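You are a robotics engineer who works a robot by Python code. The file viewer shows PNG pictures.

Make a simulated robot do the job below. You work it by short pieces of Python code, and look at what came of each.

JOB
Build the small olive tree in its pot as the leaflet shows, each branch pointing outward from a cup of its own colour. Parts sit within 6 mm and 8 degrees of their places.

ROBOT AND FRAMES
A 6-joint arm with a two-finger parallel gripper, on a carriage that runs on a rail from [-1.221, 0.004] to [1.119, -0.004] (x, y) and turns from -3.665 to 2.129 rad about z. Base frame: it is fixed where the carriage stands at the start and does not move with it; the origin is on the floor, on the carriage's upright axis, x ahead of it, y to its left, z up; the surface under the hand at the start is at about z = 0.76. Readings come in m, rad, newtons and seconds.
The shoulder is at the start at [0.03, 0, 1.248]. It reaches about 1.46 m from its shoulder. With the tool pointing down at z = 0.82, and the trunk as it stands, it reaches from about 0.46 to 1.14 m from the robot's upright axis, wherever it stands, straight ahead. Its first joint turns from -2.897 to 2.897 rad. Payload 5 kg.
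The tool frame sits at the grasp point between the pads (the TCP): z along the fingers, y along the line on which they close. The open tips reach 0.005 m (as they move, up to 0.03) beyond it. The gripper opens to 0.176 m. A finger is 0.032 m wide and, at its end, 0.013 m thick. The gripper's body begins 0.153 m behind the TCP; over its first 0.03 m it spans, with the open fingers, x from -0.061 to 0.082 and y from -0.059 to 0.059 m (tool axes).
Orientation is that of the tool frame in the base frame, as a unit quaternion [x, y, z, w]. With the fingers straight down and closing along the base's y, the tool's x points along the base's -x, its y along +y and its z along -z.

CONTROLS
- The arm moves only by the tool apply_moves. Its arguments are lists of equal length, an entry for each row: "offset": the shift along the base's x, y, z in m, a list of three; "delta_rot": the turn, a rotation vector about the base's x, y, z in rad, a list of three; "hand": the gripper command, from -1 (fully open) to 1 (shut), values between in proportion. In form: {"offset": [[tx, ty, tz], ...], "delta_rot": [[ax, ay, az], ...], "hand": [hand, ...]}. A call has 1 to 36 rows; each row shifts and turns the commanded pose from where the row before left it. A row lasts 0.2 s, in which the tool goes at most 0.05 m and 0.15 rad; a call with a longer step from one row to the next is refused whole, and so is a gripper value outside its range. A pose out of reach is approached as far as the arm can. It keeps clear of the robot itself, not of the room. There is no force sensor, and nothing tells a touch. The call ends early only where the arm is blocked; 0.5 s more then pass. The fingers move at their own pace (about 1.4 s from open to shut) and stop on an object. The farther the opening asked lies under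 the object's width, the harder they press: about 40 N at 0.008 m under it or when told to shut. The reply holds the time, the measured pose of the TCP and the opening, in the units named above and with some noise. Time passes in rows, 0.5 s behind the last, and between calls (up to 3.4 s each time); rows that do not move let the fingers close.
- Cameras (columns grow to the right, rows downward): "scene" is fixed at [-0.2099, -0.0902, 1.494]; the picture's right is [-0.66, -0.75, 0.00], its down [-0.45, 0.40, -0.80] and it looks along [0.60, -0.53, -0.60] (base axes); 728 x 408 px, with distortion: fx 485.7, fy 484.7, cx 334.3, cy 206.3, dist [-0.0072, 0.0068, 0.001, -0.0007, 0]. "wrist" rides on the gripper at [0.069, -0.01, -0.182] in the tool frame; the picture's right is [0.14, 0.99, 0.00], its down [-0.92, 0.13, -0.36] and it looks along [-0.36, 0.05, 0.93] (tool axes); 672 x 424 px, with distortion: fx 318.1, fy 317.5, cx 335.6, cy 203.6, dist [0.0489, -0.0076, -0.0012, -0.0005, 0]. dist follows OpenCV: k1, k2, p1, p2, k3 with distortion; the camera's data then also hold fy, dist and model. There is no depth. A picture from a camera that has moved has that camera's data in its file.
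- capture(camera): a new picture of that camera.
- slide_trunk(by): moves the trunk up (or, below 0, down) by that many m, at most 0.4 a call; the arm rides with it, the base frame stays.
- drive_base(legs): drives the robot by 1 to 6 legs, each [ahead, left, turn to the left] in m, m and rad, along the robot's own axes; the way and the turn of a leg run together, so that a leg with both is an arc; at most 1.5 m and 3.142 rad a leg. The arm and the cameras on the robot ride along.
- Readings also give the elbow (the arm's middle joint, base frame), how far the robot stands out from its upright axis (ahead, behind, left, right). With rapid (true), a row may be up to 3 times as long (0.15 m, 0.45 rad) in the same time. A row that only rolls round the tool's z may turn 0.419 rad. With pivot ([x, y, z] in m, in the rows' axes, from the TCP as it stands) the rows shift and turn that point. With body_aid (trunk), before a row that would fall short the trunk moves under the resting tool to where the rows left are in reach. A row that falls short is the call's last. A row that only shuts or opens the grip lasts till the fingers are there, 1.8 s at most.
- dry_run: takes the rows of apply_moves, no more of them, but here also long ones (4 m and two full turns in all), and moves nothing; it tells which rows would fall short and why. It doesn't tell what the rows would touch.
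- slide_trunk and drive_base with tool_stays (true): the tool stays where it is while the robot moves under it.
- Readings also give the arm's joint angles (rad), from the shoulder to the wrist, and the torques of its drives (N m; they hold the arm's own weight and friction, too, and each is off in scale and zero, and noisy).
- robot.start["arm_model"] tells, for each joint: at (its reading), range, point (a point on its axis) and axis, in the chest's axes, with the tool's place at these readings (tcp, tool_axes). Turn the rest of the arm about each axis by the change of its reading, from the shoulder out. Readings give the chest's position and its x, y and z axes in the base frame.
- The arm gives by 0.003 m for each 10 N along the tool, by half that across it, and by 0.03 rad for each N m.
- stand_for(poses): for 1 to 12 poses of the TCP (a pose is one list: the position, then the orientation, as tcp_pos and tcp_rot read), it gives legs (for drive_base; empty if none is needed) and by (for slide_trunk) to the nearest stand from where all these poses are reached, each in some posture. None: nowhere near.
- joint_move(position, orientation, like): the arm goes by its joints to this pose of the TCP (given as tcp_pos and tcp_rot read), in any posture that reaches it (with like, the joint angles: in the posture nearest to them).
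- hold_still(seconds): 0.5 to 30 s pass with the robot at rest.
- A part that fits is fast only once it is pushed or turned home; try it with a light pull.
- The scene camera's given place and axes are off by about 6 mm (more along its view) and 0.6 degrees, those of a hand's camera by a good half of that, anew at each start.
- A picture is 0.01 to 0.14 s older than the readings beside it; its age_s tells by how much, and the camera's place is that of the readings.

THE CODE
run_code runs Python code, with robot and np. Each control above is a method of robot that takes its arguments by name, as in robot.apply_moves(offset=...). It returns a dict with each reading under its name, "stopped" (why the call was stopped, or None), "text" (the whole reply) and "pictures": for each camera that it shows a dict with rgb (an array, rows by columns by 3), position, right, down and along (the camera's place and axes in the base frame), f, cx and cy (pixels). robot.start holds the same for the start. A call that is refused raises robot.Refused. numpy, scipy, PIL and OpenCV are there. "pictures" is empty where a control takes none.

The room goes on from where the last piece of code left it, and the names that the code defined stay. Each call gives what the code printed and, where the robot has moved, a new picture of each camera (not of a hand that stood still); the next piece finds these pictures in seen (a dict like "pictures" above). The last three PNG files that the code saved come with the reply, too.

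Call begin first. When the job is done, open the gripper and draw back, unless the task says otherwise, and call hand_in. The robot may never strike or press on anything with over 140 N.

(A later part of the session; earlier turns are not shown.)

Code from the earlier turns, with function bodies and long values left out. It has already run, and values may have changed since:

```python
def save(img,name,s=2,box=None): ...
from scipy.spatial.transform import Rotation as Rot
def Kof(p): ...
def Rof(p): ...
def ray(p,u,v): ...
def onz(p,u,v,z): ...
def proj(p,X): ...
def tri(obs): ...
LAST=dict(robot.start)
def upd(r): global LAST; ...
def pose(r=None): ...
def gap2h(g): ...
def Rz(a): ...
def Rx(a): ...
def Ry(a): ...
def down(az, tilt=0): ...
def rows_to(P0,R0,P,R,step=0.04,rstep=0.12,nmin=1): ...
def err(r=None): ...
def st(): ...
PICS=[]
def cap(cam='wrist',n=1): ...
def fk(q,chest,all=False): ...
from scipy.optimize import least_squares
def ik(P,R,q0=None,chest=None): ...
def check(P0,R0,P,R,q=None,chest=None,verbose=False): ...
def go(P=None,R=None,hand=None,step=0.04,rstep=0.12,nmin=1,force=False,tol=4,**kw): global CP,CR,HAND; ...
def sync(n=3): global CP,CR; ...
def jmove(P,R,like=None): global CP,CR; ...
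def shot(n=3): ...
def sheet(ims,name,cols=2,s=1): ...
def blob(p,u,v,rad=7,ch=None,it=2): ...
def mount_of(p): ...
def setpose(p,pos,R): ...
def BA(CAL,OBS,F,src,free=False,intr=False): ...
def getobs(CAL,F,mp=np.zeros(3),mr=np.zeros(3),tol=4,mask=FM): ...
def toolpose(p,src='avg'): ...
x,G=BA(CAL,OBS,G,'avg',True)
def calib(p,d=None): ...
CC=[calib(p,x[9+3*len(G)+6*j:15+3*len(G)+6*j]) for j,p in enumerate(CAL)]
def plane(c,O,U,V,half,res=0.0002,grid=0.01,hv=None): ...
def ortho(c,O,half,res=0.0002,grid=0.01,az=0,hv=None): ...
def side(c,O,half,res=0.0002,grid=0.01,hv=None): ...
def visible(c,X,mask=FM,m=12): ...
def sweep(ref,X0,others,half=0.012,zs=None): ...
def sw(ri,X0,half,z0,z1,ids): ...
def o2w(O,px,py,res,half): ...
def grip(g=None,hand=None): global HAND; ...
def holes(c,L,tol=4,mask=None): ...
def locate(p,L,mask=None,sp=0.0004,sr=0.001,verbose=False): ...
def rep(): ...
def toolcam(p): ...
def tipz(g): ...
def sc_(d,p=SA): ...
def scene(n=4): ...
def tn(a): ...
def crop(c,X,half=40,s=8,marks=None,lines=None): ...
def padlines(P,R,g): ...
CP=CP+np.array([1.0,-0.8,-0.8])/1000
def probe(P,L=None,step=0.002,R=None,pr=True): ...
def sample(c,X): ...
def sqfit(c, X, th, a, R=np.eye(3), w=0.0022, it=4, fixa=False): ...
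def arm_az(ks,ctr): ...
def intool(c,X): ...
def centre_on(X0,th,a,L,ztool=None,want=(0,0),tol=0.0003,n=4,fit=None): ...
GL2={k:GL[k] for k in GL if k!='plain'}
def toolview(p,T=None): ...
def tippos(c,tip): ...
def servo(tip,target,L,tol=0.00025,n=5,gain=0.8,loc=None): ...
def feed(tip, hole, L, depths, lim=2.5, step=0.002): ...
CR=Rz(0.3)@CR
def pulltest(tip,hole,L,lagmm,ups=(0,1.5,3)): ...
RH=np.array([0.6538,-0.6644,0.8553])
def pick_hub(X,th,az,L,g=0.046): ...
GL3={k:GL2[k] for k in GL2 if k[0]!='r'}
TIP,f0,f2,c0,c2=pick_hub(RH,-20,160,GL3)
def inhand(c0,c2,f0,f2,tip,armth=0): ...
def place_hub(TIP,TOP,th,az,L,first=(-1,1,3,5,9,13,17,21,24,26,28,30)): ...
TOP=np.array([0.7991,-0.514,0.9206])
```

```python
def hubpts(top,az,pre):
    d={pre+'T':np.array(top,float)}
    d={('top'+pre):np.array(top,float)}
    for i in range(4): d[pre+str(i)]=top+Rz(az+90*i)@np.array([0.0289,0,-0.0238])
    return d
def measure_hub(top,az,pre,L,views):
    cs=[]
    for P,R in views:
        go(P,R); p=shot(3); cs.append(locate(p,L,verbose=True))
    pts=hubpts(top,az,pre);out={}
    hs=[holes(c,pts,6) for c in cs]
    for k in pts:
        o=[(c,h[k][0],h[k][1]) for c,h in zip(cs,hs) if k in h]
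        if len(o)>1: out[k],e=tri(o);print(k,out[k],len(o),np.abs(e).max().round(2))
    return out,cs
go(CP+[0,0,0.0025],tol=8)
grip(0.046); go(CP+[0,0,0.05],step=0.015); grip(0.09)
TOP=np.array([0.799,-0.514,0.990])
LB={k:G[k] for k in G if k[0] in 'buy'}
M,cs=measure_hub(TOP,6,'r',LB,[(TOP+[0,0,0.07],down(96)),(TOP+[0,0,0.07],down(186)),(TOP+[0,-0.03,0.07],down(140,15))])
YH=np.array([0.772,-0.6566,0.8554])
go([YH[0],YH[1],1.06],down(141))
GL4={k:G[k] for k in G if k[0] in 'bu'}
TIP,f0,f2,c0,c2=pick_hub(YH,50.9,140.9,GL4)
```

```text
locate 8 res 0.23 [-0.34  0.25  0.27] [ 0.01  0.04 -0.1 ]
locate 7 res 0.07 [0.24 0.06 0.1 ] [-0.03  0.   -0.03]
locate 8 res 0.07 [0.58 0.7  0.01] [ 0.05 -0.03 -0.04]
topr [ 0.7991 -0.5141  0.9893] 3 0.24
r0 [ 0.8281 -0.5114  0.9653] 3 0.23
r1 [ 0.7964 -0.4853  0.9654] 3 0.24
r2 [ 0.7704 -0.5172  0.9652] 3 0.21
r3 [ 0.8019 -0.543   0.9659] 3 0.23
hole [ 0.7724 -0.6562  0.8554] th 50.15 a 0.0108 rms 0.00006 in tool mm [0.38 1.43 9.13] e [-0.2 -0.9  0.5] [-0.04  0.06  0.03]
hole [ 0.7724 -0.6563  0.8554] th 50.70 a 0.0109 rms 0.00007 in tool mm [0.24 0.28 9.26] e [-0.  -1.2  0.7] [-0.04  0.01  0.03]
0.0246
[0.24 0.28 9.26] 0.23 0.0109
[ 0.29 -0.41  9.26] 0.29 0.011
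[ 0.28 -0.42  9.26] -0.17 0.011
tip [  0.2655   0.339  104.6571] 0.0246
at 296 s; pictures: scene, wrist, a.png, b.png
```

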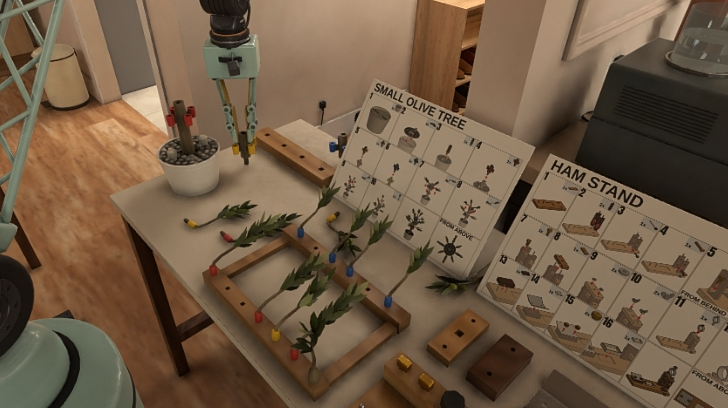

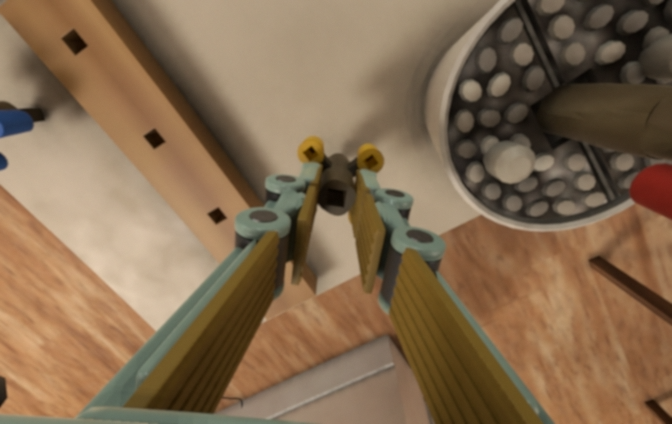

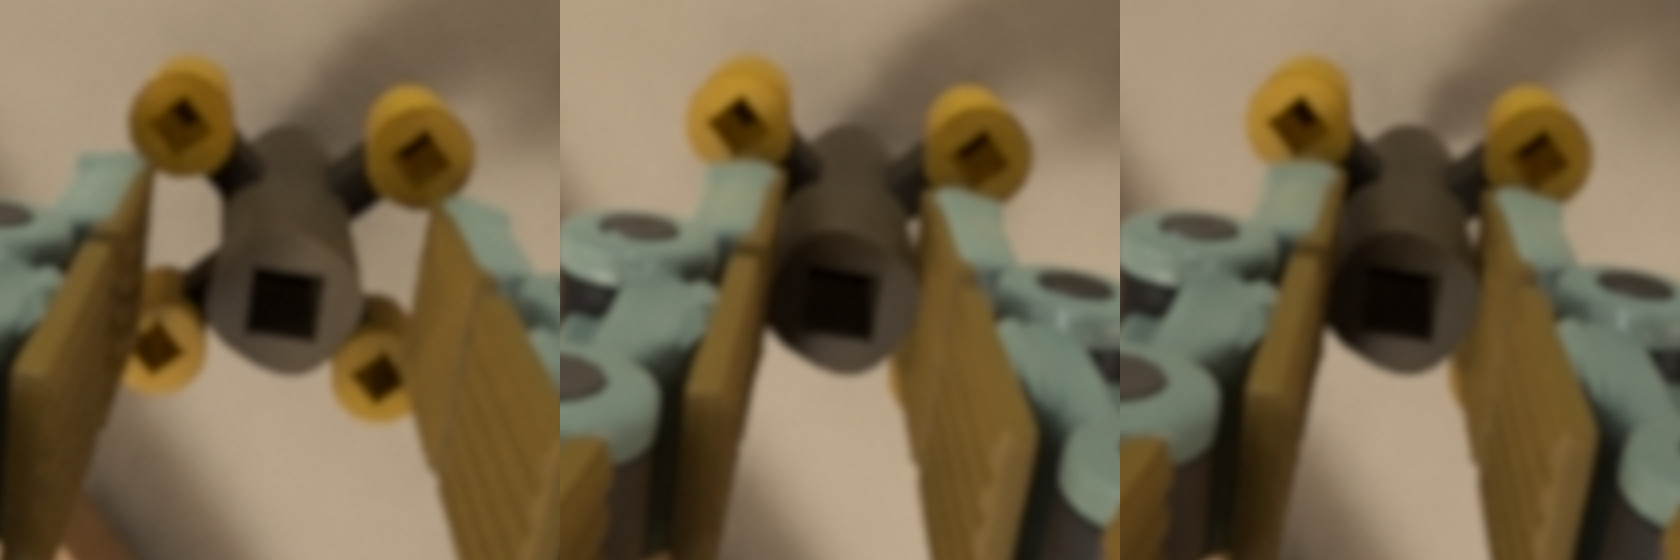

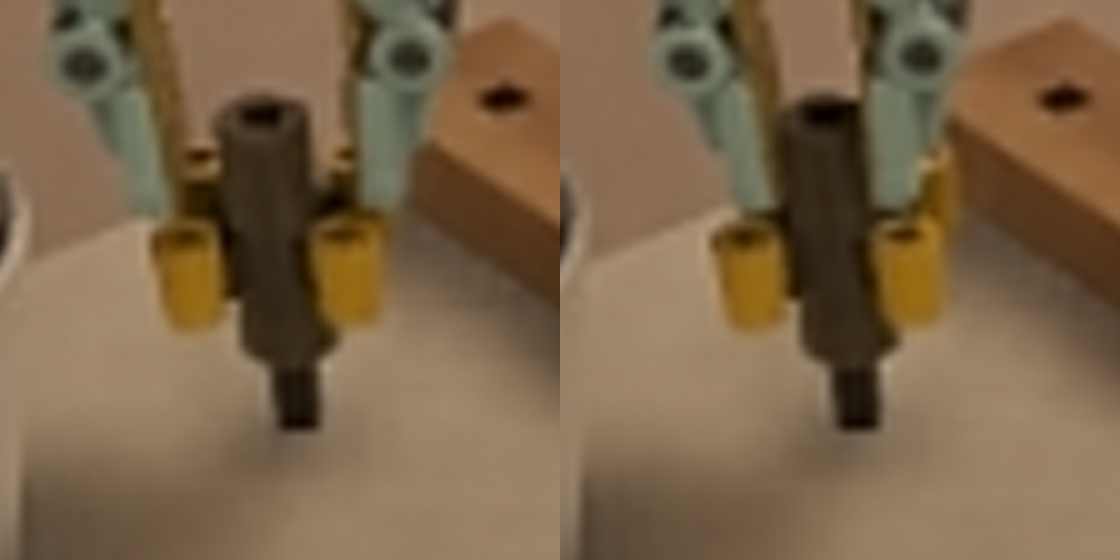

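```python
dys=[]
for s in (1,-1):
    q=f0[0]+[0.02044,s*0.02044,0.0238]
    a=sqfit(toolview(c0),q,45,0.0072,w=0.0016);b=sqfit(toolview(c2),q,45,0.0072,w=0.0016)
    print((a[0]*1000).round(2),(b[0]*1000).round(2),round(a[2],4),round(a[1],1),round(b[1],1)); dys.append(b[0][1]-a[0][1])
print(dys)
RT=np.array([0.7992,-0.5142,0.9893]); TR=hubpts(RT,5.5,'r')
L5={**GL4,**{k:TR[k] for k in TR if k!='topr'}}
TIP[1]-=0.0001
c,H=place_hub(TIP,RT,5.5,95.5,L5,(-1,1,3,5,9,13,17,21,24,26,28,30,31))
save(crop(scene(),RT+[0,0,.0],45,10),'a.png',1)
```

```text
[20.83 20.94 33.06] [20.81 20.66 33.06] 0.0074 46.9 46.4
[ 20.85 -20.37  33.06] [ 20.8  -20.6   33.06] 0.0075 47.1 44.5
[np.float64(-0.00028006490281688723), np.float64(-0.000231271319722285)]
locate 10 res 0.04 [-0.1  -0.05  0.05] [-0.01 -0.02 -0.  ]
hole (array([ 0.7991, -0.5142,  0.9893]), np.float64(5.720707720754287), np.float64(0.010247954738765197), np.float64(5.299198613948496e-05)) was [ 0.7992 -0.5142  0.9893]
 servo d [-0.68  1.71 -0.11] a [-0.01 -0.04  0.04]
 servo d [-0.58  0.32 -0.03] a [-0.11 -0.09  0.05]
 servo d [-0.62  0.3  -0.16] a [-0.1  -0.08  0.06]
 servo d [ 0.44 -0.56 -0.1 ] a [-0.12 -0.13  0.1 ]
 servo d [ 0.46 -0.54 -0.22] a [-0.11 -0.12  0.1 ]
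ask -1.0 tip [ 0.3 -0.3  1.2] lag 0.2 a [-0.05 -0.09  0.09] tq [ -1.46 -42.01 -27.78   0.57  -0.59  -0.18] 0.0246
ask 1.0 tip [ 0.5 -0.3 -0.8] lag 0.2 a [-0.06 -0.05  0.06] tq [ -1.63 -43.4  -27.7    0.16  -0.7   -0.36] 0.0246
ask 3.0 tip [-0.  -0.3 -3.5] lag -0.5 a [-0.07 -0.09  0.12] tq [ -1.49 -44.4  -26.89   0.2   -0.59  -0.32] 0.0246
ask 5.0 tip [-0.1 -0.2 -4.4] lag 0.6 a [-0.08 -0.14  0.12] tq [ -0.62 -43.02 -26.12   0.53  -0.48  -0.1 ] 0.0246
ask 9.0 tip [ 0.4 -0.4 -8.5] lag 0.5 a [-0.02 -0.04  0.12] tq [ -1.99 -43.78 -26.85  -0.01  -0.49  -0.2 ] 0.0246
ask 13.0 tip [  0.3  -0.5 -13.6] lag -0.6 a [-0.15 -0.01  0.13] tq [ -1.56 -44.77 -27.74   0.27  -0.36  -0.4 ] 0.0246
ask 17.0 tip [ -0.3  -1.2 -16.6] lag 0.4 a [-0.01 -0.05  0.11] tq [ -2.45 -44.82 -27.42   0.34  -0.66  -0.21] 0.0246
ask 21.0 tip [ -0.4  -1.3 -20.4] lag 0.6 a [-0.02 -0.07  0.1 ] tq [ -1.92 -44.64 -28.43   0.3   -0.4   -0.18] 0.0246
ask 24.0 tip [ -0.2  -0.6 -23.6] lag 0.4 a [-0.04 -0.03  0.1 ] tq [ -1.1  -45.72 -26.09   0.4   -0.59  -0.17] 0.0246
ask 26.0 tip [ -0.2  -0.5 -24.9] lag 1.1 a [ 0.01 -0.07 -0.03] tq [ -2.14 -42.51 -25.55   0.41  -0.49  -0.21] 0.0246
ask 28.0 tip [ -0.2  -0.6 -25.6] lag 2.4 a [-0.05 -0.06 -0.03] tq [ -0.67 -40.36 -21.57   0.39  -0.64  -0.13] 0.0246
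ask 30.0 tip [ -0.2  -0.6 -25.6] lag 4.4 a [-0.05 -0.03 -0.02] tq [ -1.55 -36.23 -21.59   0.27  -0.71  -0.12] 0.0246
at 313 s; pictures: scene, wrist, a.png
```

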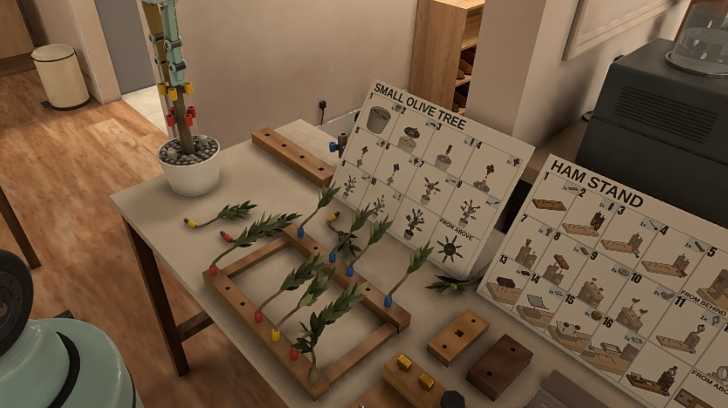

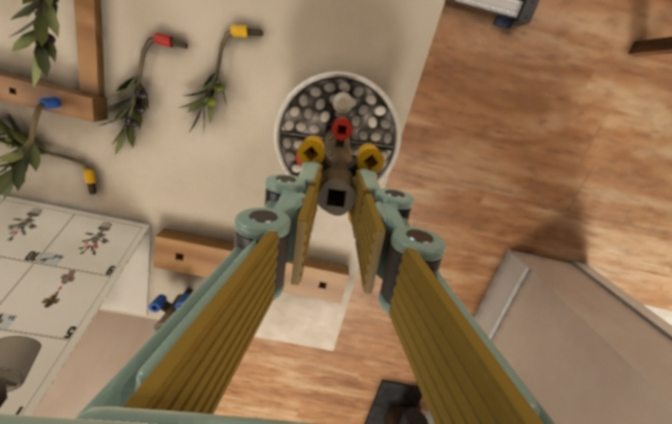

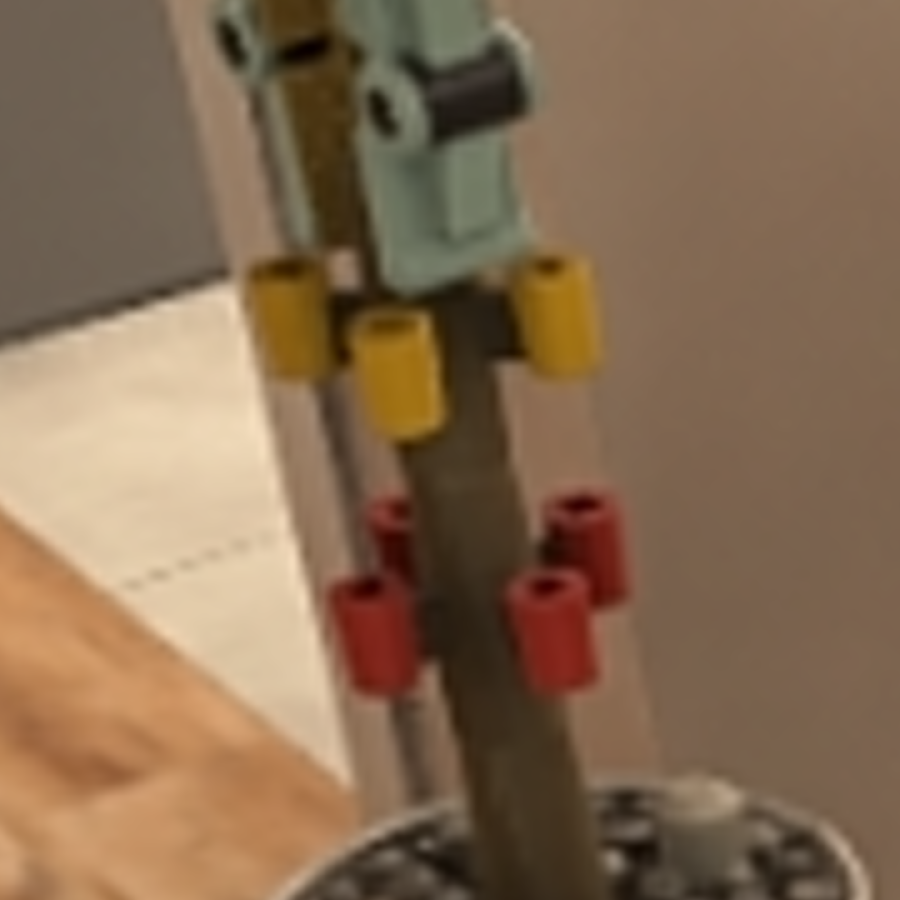

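```python
go(CP+[0,0,0.0035],tol=8)
grip(0.046); go(CP+[0,0,0.05],step=0.015); grip(0.09)
YT=np.array([0.7991,-0.5143,1.059])
M,cs=measure_hub(YT,50.6,'y',GL4,[(YT+[0,0,0.07],down(96)),(YT+[0,0,0.07],down(186)),(YT+[0,-0.03,0.07],down(140,15))])
s_=scene(4)
print(tri([(CC[15],141.5,381.5),(s_,374,79),(CC[14],101/1.3,(1077-551)/1.3)]))
print(tri([(CC[15],(1140-874)/1.3,(738-551)/1.3),(CC[14],277/1.3,(820-551)/1.3),(CC[13],(1158-874)/1.3,47/1.3)]))
```

```text
locate 3 res 0.05 [ 0.35 -0.1  -0.09] [ 0.01 -0.06  0.03]
locate 2 res 0.02 [ 0.03  0.41 -0.15] [ 0.07 -0.    0.  ]
locate 7 res 0.06 [0.26 0.71 0.24] [ 0.04 -0.05 -0.04]
topy [ 0.7982 -0.5142  1.0607] 3 0.61
y0 [ 0.817  -0.4921  1.0365] 3 0.57
y1 [ 0.7763 -0.4959  1.0366] 3 0.43
y2 [ 0.7802 -0.5365  1.0368] 3 0.62
y3 [ 0.8208 -0.5327  1.0367] 3 0.47
(array([ 0.5343, -0.8916,  1.0221]), [array([ 0.0538, -0.1565]), array([ 0.1261, -0.2303]), array([ 0.4835, -0.6189])])
(array([ 0.5353, -0.7398,  0.7654]), [array([-0.8561, -0.0381]), array([ 0.6248, -0.0374]), array([-0.0089,  0.3595])])
at 322 s; pictures: scene, wrist
```

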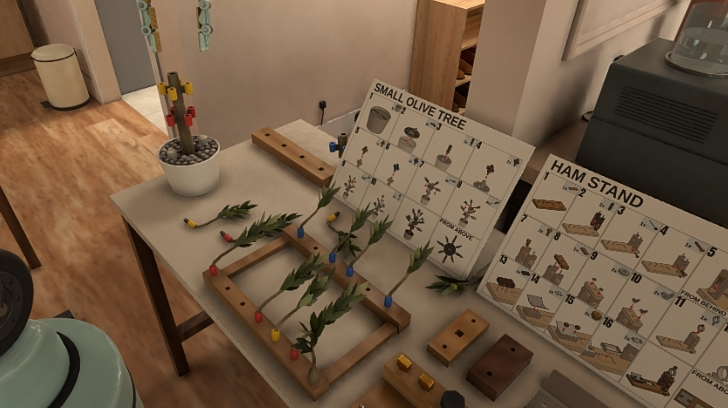

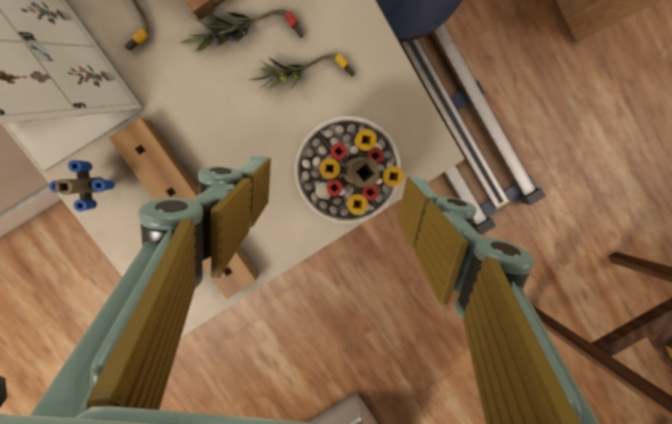

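```python
cs=[locate(c,L5,verbose=True) for c in [PICS[c['id']] for c in cs]]
pts=hubpts(YT,50.6,'y');hs=[holes(c,pts,6) for c in cs];M={}
for k in pts:
    o=[(c,h[k][0],h[k][1]) for c,h in zip(cs,hs) if k in h]; M[k],e=tri(o);print(k,M[k],len(o),np.abs(e).max().round(2))
ctr=np.mean([M['y%d'%i] for i in range(4)],0);print(ctr,[np.degrees(np.arctan2(*(M['y%d'%i]-ctr)[[1,0]]))%90 for i in range(4)])
BH=np.array([0.6063,-0.8599,0.8556])
go([0.72,-0.68,1.14],down(60))
go([0.68,-0.80,1.08],down(-30.6,-18)); grip(0.046)
R=down(-30.6,-18)
tipc=lambda P,R,g=0.03: np.array(P)-R[:,2]*g   # TCP for a given fingertip centre
go(tipc([BH[0],BH[1],0.92],R),R,step=0.02)
go(tipc([BH[0],BH[1],0.875],R),R,step=0.012); st()
GB={k:G[k] for k in G if k in('b0','b1','b2','b3')}
p=shot();c=locate(p,GL4,verbose=True);print(c['T'][0]-CP,sqfit(c,BH,-30.6,0.0108))
```

```text
locate 4 res 0.07 [0.9  0.19 0.03] [-0.01 -0.03 -0.02]
locate 4 res 0.48 [-0.07  1.04 -0.18] [-0.   -0.01  0.  ]
locate 11 res 0.06 [0.2  0.38 0.18] [ 0.07 -0.06 -0.05]
topy [ 0.7984 -0.514   1.0599] 3 0.36
y0 [ 0.8173 -0.4919  1.0356] 3 0.3
y1 [ 0.7765 -0.4957  1.0357] 3 0.3
y2 [ 0.7803 -0.5364  1.0359] 3 0.35
y3 [ 0.8211 -0.5326  1.0359] 3 0.28
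[ 0.7988 -0.5141  1.0358] [np.float64(50.2853126292779), np.float64(50.34696530644209), np.float64(50.347345598126964), np.float64(50.38738332876175)]
tcp [ 0.615  -0.8666  0.9045] err mm [ 0.7 -2.   1. ] deg [ 0.06  0.01 -0.18] gap 0.046 q [1.23, 0.915, 0.0, 1.171, -0.208, 1.307, 2.524] t 332.7
locate 7 res 0.57 [-0.47  0.2  -0.57] [-0.05  0.06  0.06]
[-0.0002 -0.0023 -0.0009] (array([ 0.6062, -0.8593,  0.8556]), np.float64(-30.001266870029614), np.float64(0.010794683615042466), np.float64(7.31303098467079e-05))
at 333 s; pictures: scene, wrist
```

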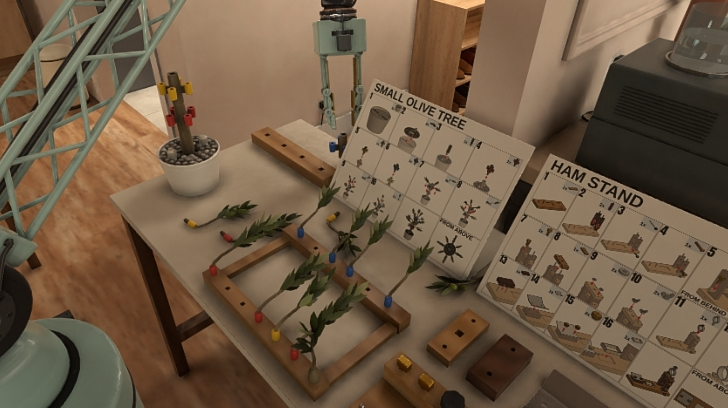

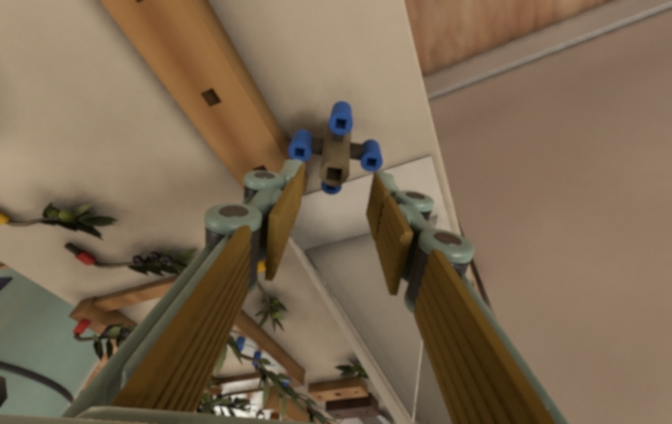

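```python
CP=CP+np.array([0.0,-0.002,0.0])
BP=hubpts(np.array([0.6064,-0.8598,0.8556]),-30.55,'u'); LBl={**BP,'b1':G['b1'],'b2':G['b2'],'b3':G['b3']}
YC=-0.0004
go(tipc([BH[0],BH[1],0.86],R),step=0.008)
c=locate(shot(3),LBl,verbose=True);print(intool(c,BP['topu'])*1000,c['T'][0]-CP)
go(tipc([BH[0],BH[1],0.8385],R)-R[:,1]*YC,step=0.006)
for i in range(4):
    c0=locate(shot(3),LBl,verbose=True);q=intool(c0,BP['topu']-[0,0,0.017]);print(q*1000,c0['T'][0]-CP)
    if abs(q[1]-YC)<0.00035: break
    go(CP+CR[:,1]*(q[1]-YC)*0.8)
s0=scene(4)
sheet([crop(c0,BH,70,5),crop(s0,BH,35,10)],'a.png',2,1)
```

```text
locate 6 res 0.77 [-0.55  0.46  0.34] [-0.03  0.01  0.02]
[ 1.9474 -0.7547 34.0936] [-0.0008 -0.0003  0.0001]
locate 3 res 0.12 [-1.57  0.14 -1.13] [-0.03  0.03 -0.  ]
[ 0.7576 -1.6779 28.198 ] [-0.0017 -0.0004 -0.0014]
locate 3 res 0.16 [-0.94  1.48  0.03] [ 0.01  0.02 -0.01]
[ 0.645  -0.5395 28.5107] [-0.0014 -0.0004 -0.0011]
at 335 s; pictures: scene, wrist, a.png
```

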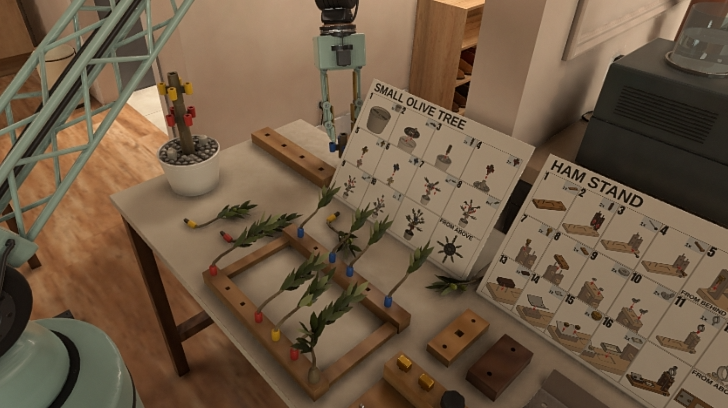

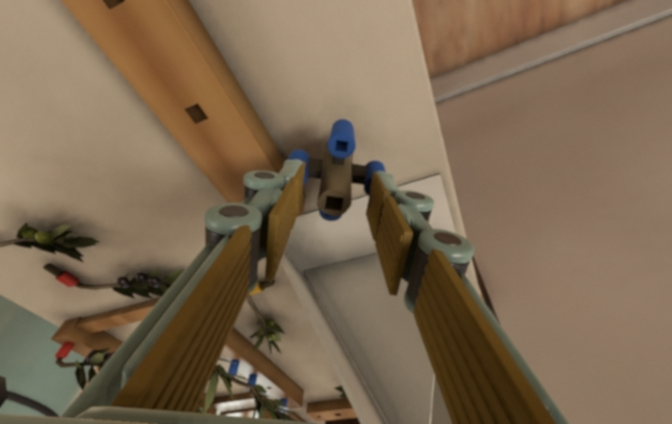

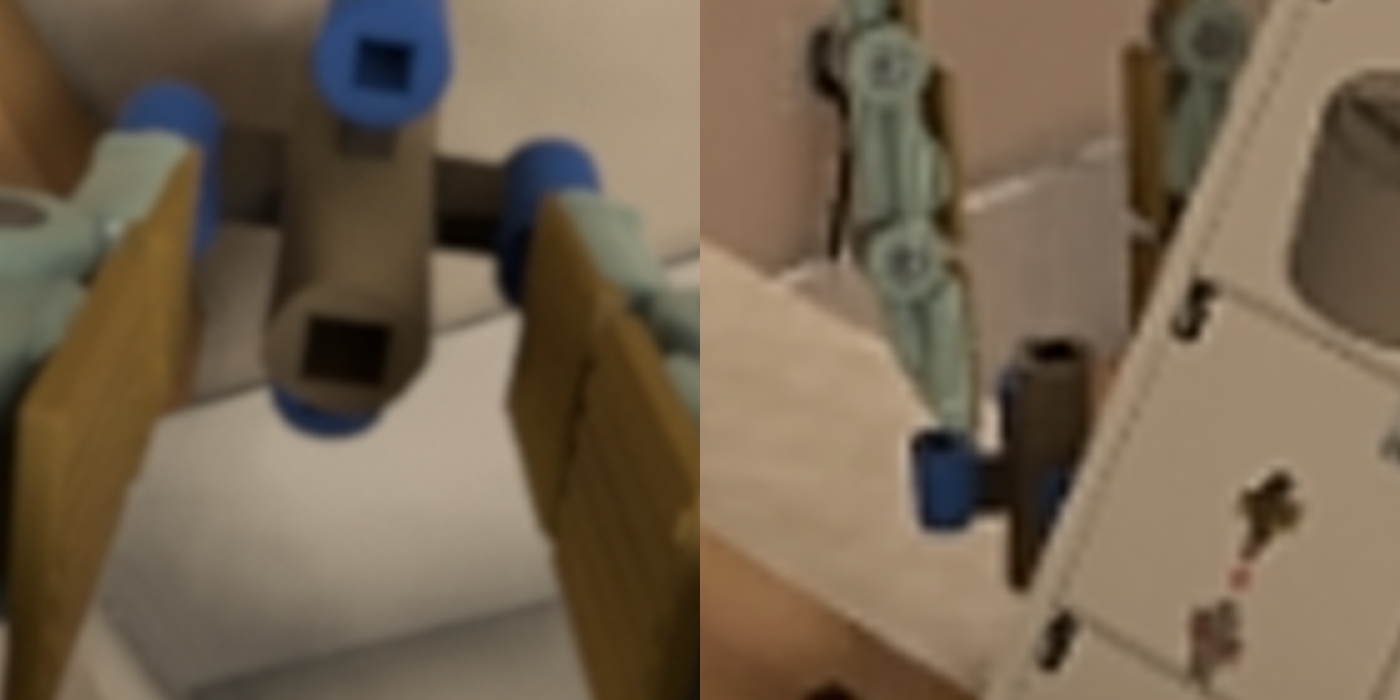

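```python
Rw=c0['T'][1].T
def two(c):
    return [sqfit(toolview(c),intool(c0,BP[k]),-30.55,a,R=Rw,w=w) for k,a,w in (('topu',0.0108,0.0022),('u0',0.0073,0.0016))]
a=two(c0)
grip(0.032); print(grip(hand=1.0)); upd(robot.hold_still(seconds=0.5))
go(CP+[0,0,0.01],step=0.003); c2=locate(shot(3),GB); b=two(c2)
for k,u,v in zip(('topu','u0'),a,b): print((intool(c0,BP[k])*1000).round(2),(u[0]*1000).round(2),(v[0]*1000).round(2),round(u[1],1),round(v[1],1))
TIP=intool(c0,[0.6064,-0.8598,0.76]);print(TIP,LAST['finger_gap'])
sheet([crop(c,c['T'][0]+c['T'][1][:,2]*0.03,70,5) for c in (c0,c2)],'a.png',2,1)
```

```text
0.0227
[-4.61 -0.54 12.34] [-4.74 -0.99 12.38] [-4.67 -0.18 12.36] -30.7 -29.7
[30.23 -0.65 26.05] [30.15 -0.96 26.07] [30.19 -0.3  26.06] -30.7 -30.9
[ 0.0249 -0.0005  0.1033] 0.0227
at 338 s; pictures: scene, wrist, a.png
```

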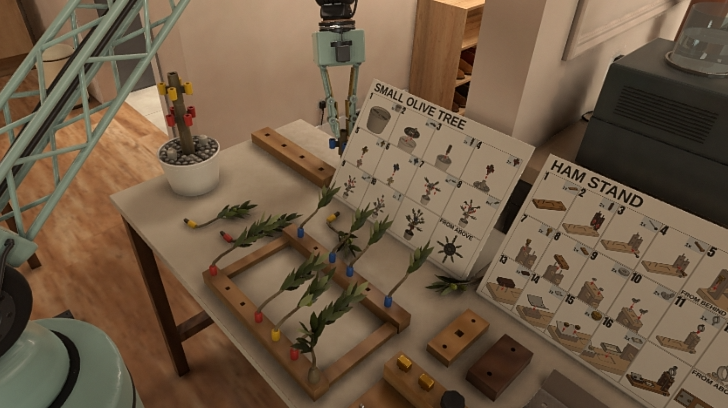

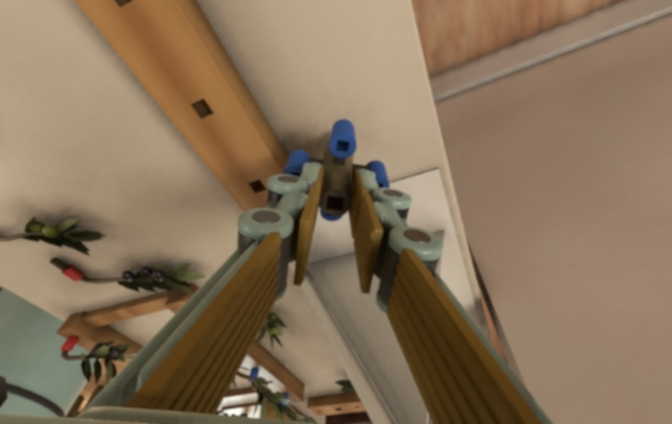

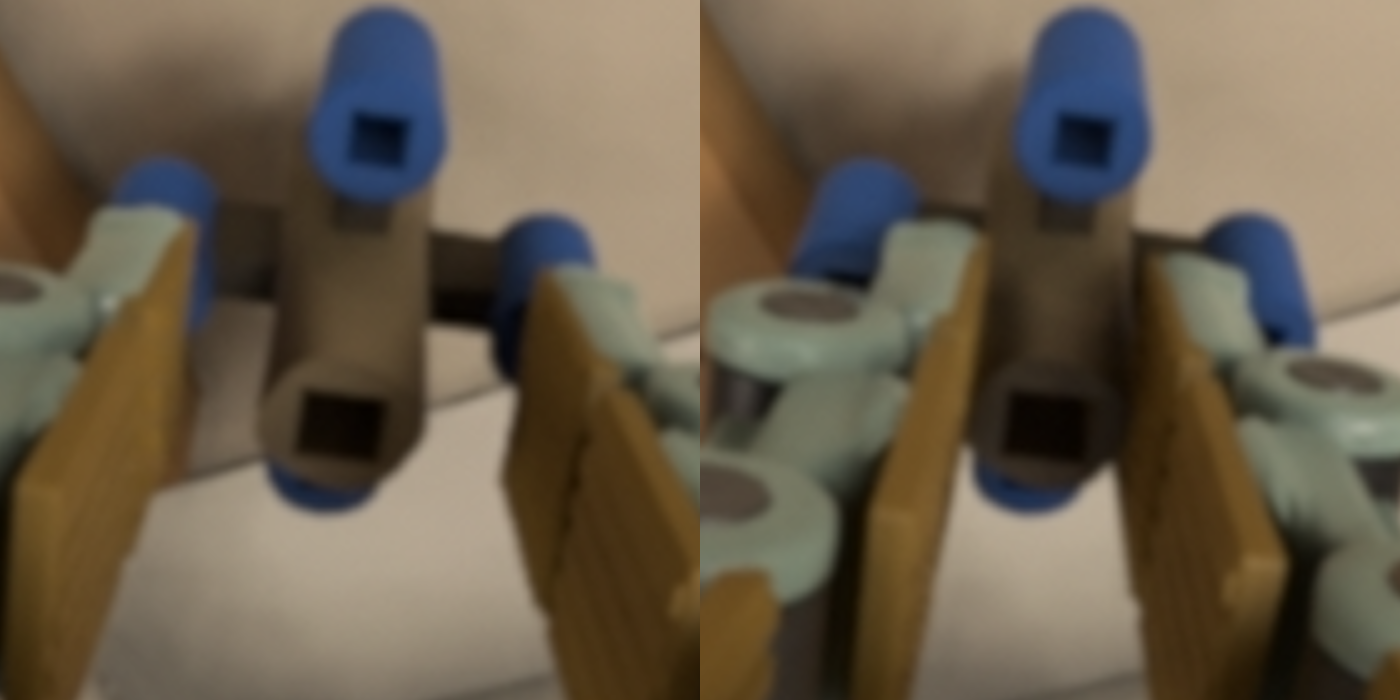

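```python
TIP=np.array([0.0248,-0.0007,0.1033])
def lm_hub(top,armaz,holeaz,pre):
    d={}
    for k,X in hubpts(top,armaz,pre).items(): d[k]=(X,holeaz,0.0106) if k.startswith('top') else (X,armaz,0.0073)
    return d
LM={k:(G[k],-0.3,0.0106) for k in ('b0','b1','b2','b3')}
YT=np.array([0.7987,-0.5141,1.0597])
LM.update({k:v for k,v in lm_hub(RT,5.5,5.5,'r').items() if k!='topr'}); LM.update(lm_hub(YT,50.35,5.35,'y'))
def holes2(c,L,tol=4):
    h=holes(c,{k:v[0] for k,v in L.items()},tol);out={}
    for k,b in h.items():
        X,th,a=L[k]; X1=onz(c,b[0],b[1],X[2]); d=np.linalg.norm(X-c['position'])
        try: f=sqfit(c,X1,th,a,w=max(0.0016,d*0.006),it=3)
        except Exception: continue
        if f[3]<0.00008+d*0.0005 and abs(f[2]-a)<0.0005+d*0.002 and abs(f[1]-th)<7: out[k]=proj(c,f[0])[0]
    return out
def locate2(p,L,sp=0.0005,sr=0.001,verbose=False):
    c=calib(p);h=holes2(c,L)
    if not h:
        if verbose: print('locate2: none')
        return c
    X=np.array([L[k][0] for k in h]);uv=np.array([h[k] for k in h])
    f=lambda d: np.r_[(proj(calib(p,d),X)-uv).ravel()/0.15,d[:3]/sp,d[3:]/sr]
    s=least_squares(f,np.zeros(6),loss='soft_l1',f_scale=2,x_scale=0.001)
    if verbose: print('locate2',list(h),'res',np.abs(s.fun[:-6]*0.15).mean().round(2),(s.x[:3]*1000).round(2),np.degrees(s.x[3:]).round(2))
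    c=calib(p,s.x);c['used']=list(h);return c
go(CP+[0.02,0,0.06],step=0.02)
go([0.66,-0.82,1.22],step=0.035)
R=down(95.35,-18)
P=YT+[0,0,0.04]-R@TIP
go(P+[0,-0.06,0],R)
go(P+[0,-0.06,-0.02],R,step=0.01); st()
p=shot(3);c=locate2(p,LM,verbose=True);print(c['T'][0]-CP,sqfit(c,YT,5.35,0.0106))
```

```text
tcp [ 0.7979 -0.5653  1.1851] err mm [-0.7  0.4 -0.5] deg [-0.31 -0.28 -0.3 ] gap 0.0227 q [0.845, 0.206, 0.0, 1.843, -0.248, 0.846, 0.777] t 347.0
locate2 ['b0', 'b1', 'topy', 'y0', 'y1', 'y2', 'y3'] res 0.06 [ 0.78  0.03 -0.44] [-0.02 -0.03  0.02]
[-0.0002 -0.0001 -0.0012] (array([ 0.7986, -0.5141,  1.0597]), np.float64(5.258550036488882), np.float64(0.010660803800571295), np.float64(5.958974143382433e-05))
at 347 s; pictures: scene, wrist
```

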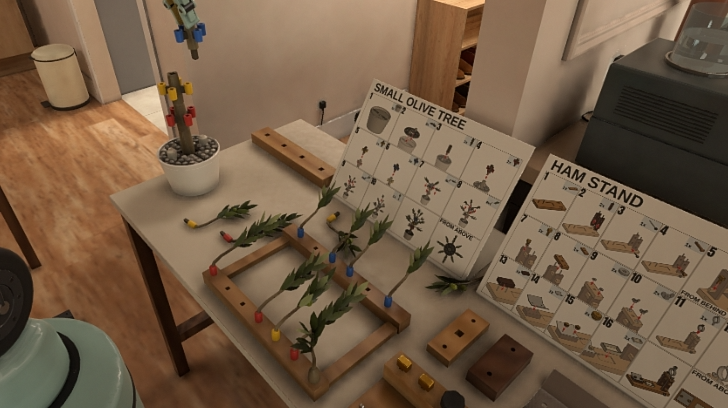

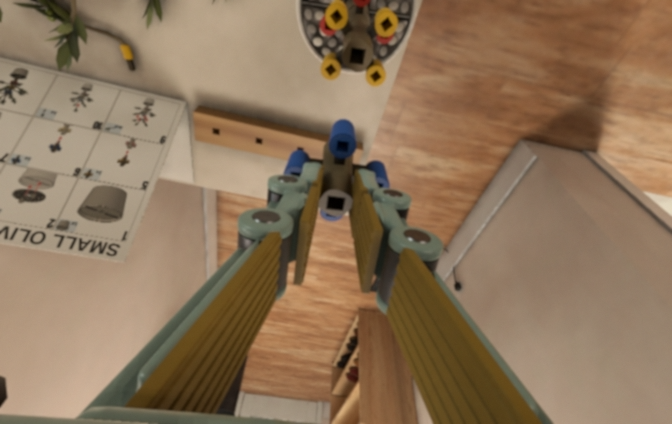

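```python
locate1=locate
def locate(p,L,*a,**k):
    if L and isinstance(next(iter(L.values())),tuple): return locate2(p,L,verbose=k.get('verbose',False))
    return locate1(p,L,*a,**k)
CR=Rot.from_rotvec(np.radians([-0.2,-0.2,-0.25])).as_matrix()@CR
LMs={k:v for k,v in LM.items() if k!='topy'}
go(YT+[0,0,0.018]-R@TIP,R,step=0.015);go(YT+[0,0,0.004]-R@TIP,step=0.006)
c=servo(TIP,YT+[0,0,0.004],LMs,tol=0.0004,n=4,gain=0.6);print(c.get('used'))
save(crop(scene(),YT,30,12),'b.png',1)
c=feed(TIP,YT,LMs,(-1,1,3,5,9,13,17,21,24,26,28,30,31))
save(crop(scene(),YT+[0,0,.0],45,10),'a.png',1)
```

```text
servo d [0.37 0.18 1.16] a [-0.07  0.05  0.18]
 servo d [0.22 0.25 0.74] a [-0.02  0.05  0.17]
['b0', 'b1', 'r1', 'y0', 'y1', 'y2']
ask -1.0 tip [-0.  -0.5  0.5] lag -0.5 a [-0.03  0.07  0.19] tq [ -1.86 -35.2  -27.76  -0.36  -1.29   0.03] 0.0227
ask 1.0 tip [-0.2 -0.  -0.5] lag 0.5 a [-0.05  0.05  0.19] tq [ -1.11 -34.63 -28.15  -0.44  -1.58  -0.27] 0.0227
ask 3.0 tip [ 0.1 -0.  -2.8] lag 0.2 a [-0.08  0.1   0.15] tq [ -1.45 -33.92 -28.74  -0.17  -1.45  -0.19] 0.0227
ask 5.0 tip [ 0.1  0.1 -4.5] lag 0.5 a [-0.07  0.09  0.15] tq [ -2.97 -34.11 -27.53  -0.42  -1.27  -0.27] 0.0227
ask 9.0 tip [ 0.1  0.1 -9.3] lag -0.3 a [-0.05  0.08  0.17] tq [ -0.75 -35.79 -29.65  -0.34  -1.13  -0.24] 0.0227
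ask 13.0 tip [  0.    0.1 -12.8] lag 0.2 a [-0.11  0.07  0.12] tq [ -2.25 -37.05 -27.43  -0.22  -1.14  -0.29] 0.0227
ask 17.0 tip [  0.1   0.  -17. ] lag -0.0 a [-0.11  0.05  0.1 ] tq [ -2.52 -37.58 -28.84  -0.45  -1.77  -0.15] 0.0227
ask 21.0 tip [  0.1  -0.  -21. ] lag -0.0 a [-0.1   0.07  0.13] tq [ -0.38 -36.68 -28.4   -0.48  -1.48  -0.21] 0.0227
ask 24.0 tip [  0.1   0.  -23.6] lag 0.4 a [-0.12  0.04  0.17] tq [ -1.82 -34.81 -28.69  -0.37  -1.21  -0.13] 0.0227
ask 26.0 tip [  0.1  -0.  -24.9] lag 1.1 a [-0.09  0.03  0.12] tq [ -3.71 -34.21 -28.74  -0.62  -1.14  -0.16] 0.0227
ask 28.0 tip [  0.2   0.2 -24.8] lag 3.2 a [-0.22 -0.26  0.11] tq [ -1.29 -30.69 -23.34  -0.06  -0.44  -0.11] 0.0227
at 358 s; pictures: scene, wrist, b.png, a.png
```

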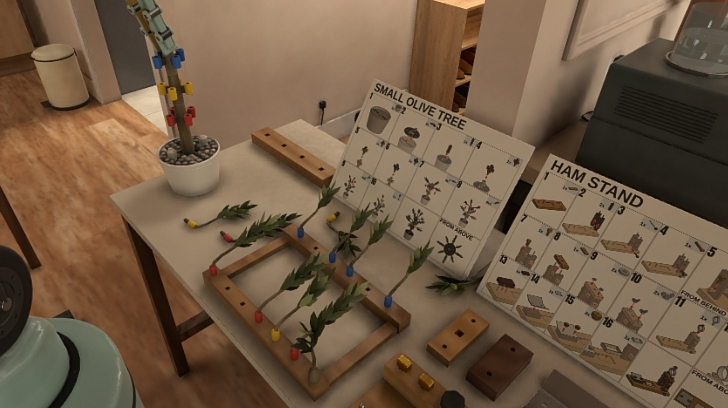

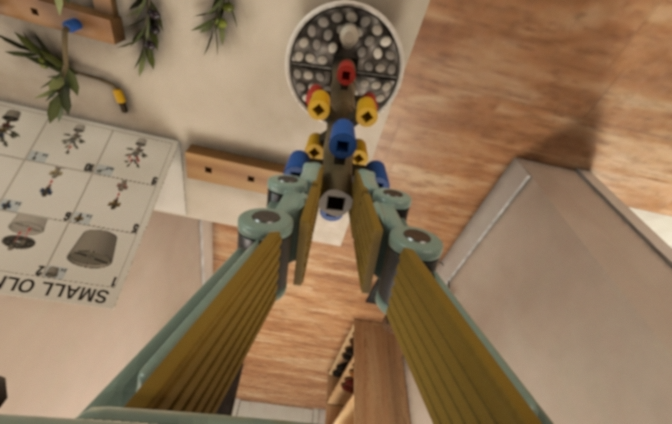

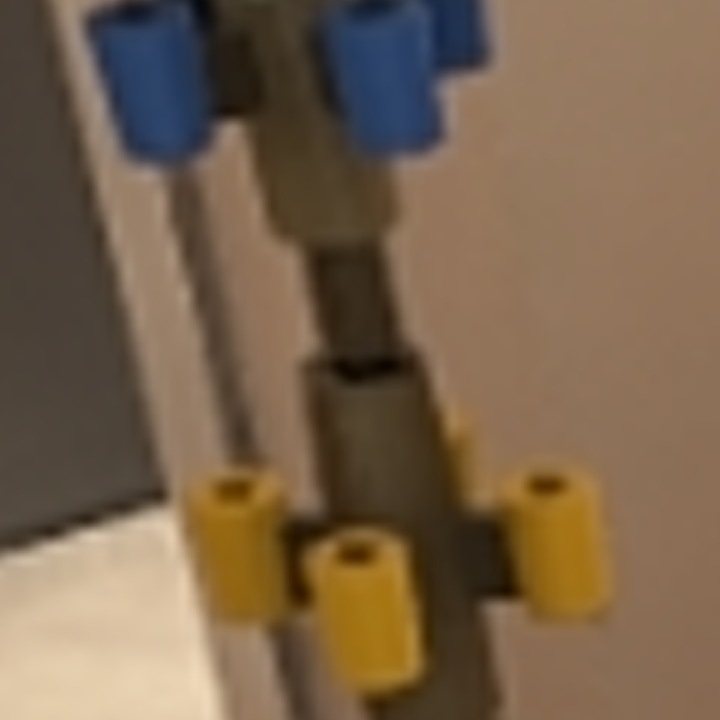

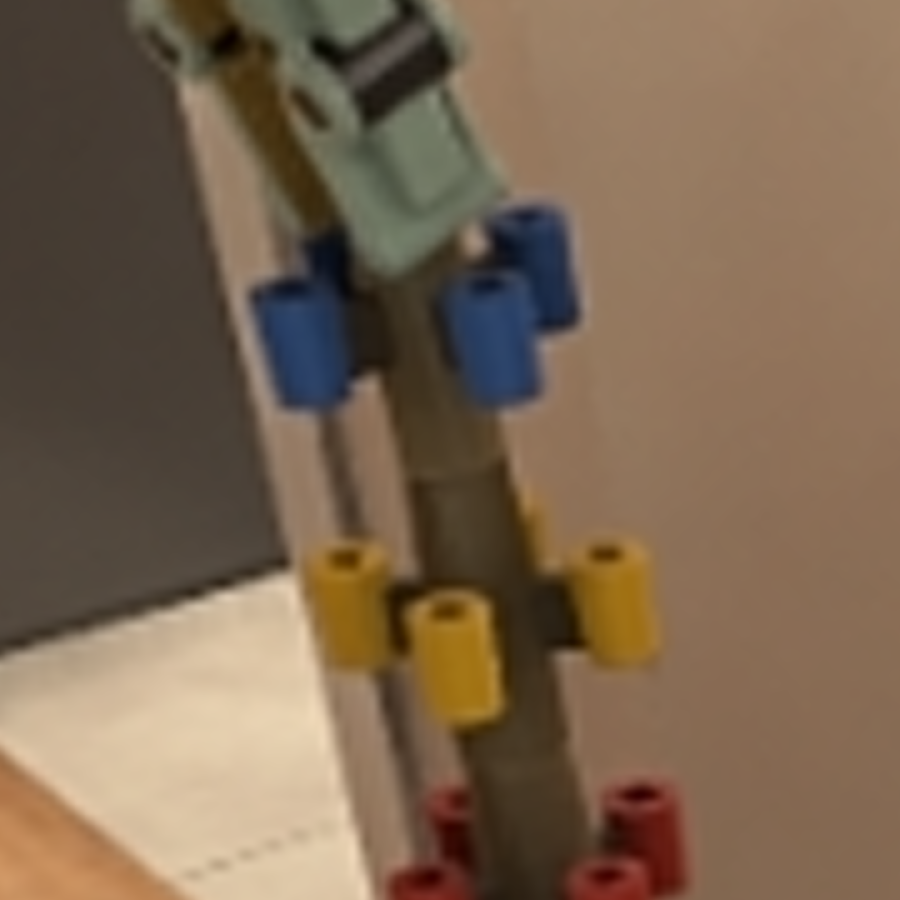

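```python
go(CP+[0,0,0.0025],tol=8)
grip(0.046); go(CP+[0,0,0.05],step=0.015); grip(0.11)
BT=np.array([0.7987,-0.5141,1.1302])
TV=[]
for P,R in [(BT+[0,0,0.07],down(96,-18)),(BT+[0,0,0.07],down(140,0)),(BT+[0,0,0.07],down(190,-10)),(BT+[0,0,0.07],down(50,-10))]:
    go(P,R); TV.append(shot(3))
LMs={k:v for k,v in LM.items() if k!='topy'}
cs=[locate2(p,LMs,verbose=True) for p in TV]
LU=lm_hub(BT,5.35,5.35,'u');hs=[holes2(c,LU,6) for c in cs]
M={}
for k in LU:
    o=[(c,h[k][0],h[k][1]) for c,h in zip(cs,hs) if k in h]
    if len(o)>1: M[k],e=tri(o);print(k,M[k],len(o),np.abs(e).max().round(2))
ctr=np.mean([M['u%d'%i] for i in range(4)],0);print(ctr,[np.degrees(np.arctan2(*(M['u%d'%i]-ctr)[[1,0]]))%90 for i in range(4)])
grip(hand=-1)
go([0.62,-0.56,1.22],down(90))
RV=[]
for P,az,t_ in [([0.48,-0.52,1.05],90,15),([0.30,-0.52,1.05],90,15),([0.30,-0.50,1.05],180,15),([0.30,-0.55,1.03],90,-10)]:
    try:
        go(P,down(az,t_),tol=6); upd(robot.hold_still(seconds=0.5)); st(); RV.append(shot())
    except RuntimeError as e: print(az,t_,e)
sheet([p['rgb'] for p in RV],'a.png',2,1.4)
```

```text
locate2 ['b0', 'b2', 'b3', 'r1', 'y0', 'y1'] res 0.05 [ 0.69  0.02 -0.09] [-0.01 -0.08 -0.  ]
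locate2 ['b0', 'b1', 'r1', 'r2', 'y1'] res 0.08 [ 0.33 -0.3   0.63] [-0.09  0.07 -0.11]
locate2 ['b3', 'r2', 'y1', 'y2'] res 0.09 [-0.21  0.82  0.03] [-0.    0.01 -0.06]
locate2 ['b0', 'b1', 'b2', 'r0', 'r1', 'y0'] res 0.05 [0.67 0.08 0.11] [-0.05 -0.03 -0.01]
topu [ 0.7988 -0.5142  1.1302] 4 0.14
u0 [ 0.8277 -0.5116  1.106 ] 4 0.1
u1 [ 0.7961 -0.4854  1.1061] 4 0.16
u2 [ 0.77   -0.5172  1.1059] 4 0.06
u3 [ 0.8016 -0.5432  1.106 ] 4 0.07
[ 0.7989 -0.5143  1.106 ] [np.float64(5.471947393704561), np.float64(5.531393966819692), np.float64(5.58593978499087), np.float64(5.488832710998182)]
tcp [ 0.4812 -0.5197  1.0491] err mm [ 1.2  0.3 -0.9] deg [ 0.36 -0.08 -0.01] gap 0.176 q [1.407, 0.307, 0.0, 2.011, 0.049, 1.087, 0.134] t 374.9
tcp [ 0.2992 -0.5191  1.0478] err mm [-0.8  0.9 -2.2] deg [0.19 0.06 0.17] gap 0.176 q [1.702, 0.3, 0.0, 2.019, -0.04, 1.084, -0.11] t 376.9
tcp [ 0.3004 -0.5009  1.0504] err mm [ 0.4 -0.9  0.4] deg [-0.31 -0.07  0.27] gap 0.176 q [1.559, 0.155, 0.0, 2.238, -0.377, 0.784, -1.29] t 380.7
tcp [ 0.3004 -0.5502  1.0305] err mm [ 0.4 -0.2  0.5] deg [0.1  0.01 0.08] gap 0.176 q [1.731, 0.173, 0.0, 2.253, 0.051, 0.546, -0.204] t 384.4
at 384 s; pictures: scene, wrist, a.png
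```

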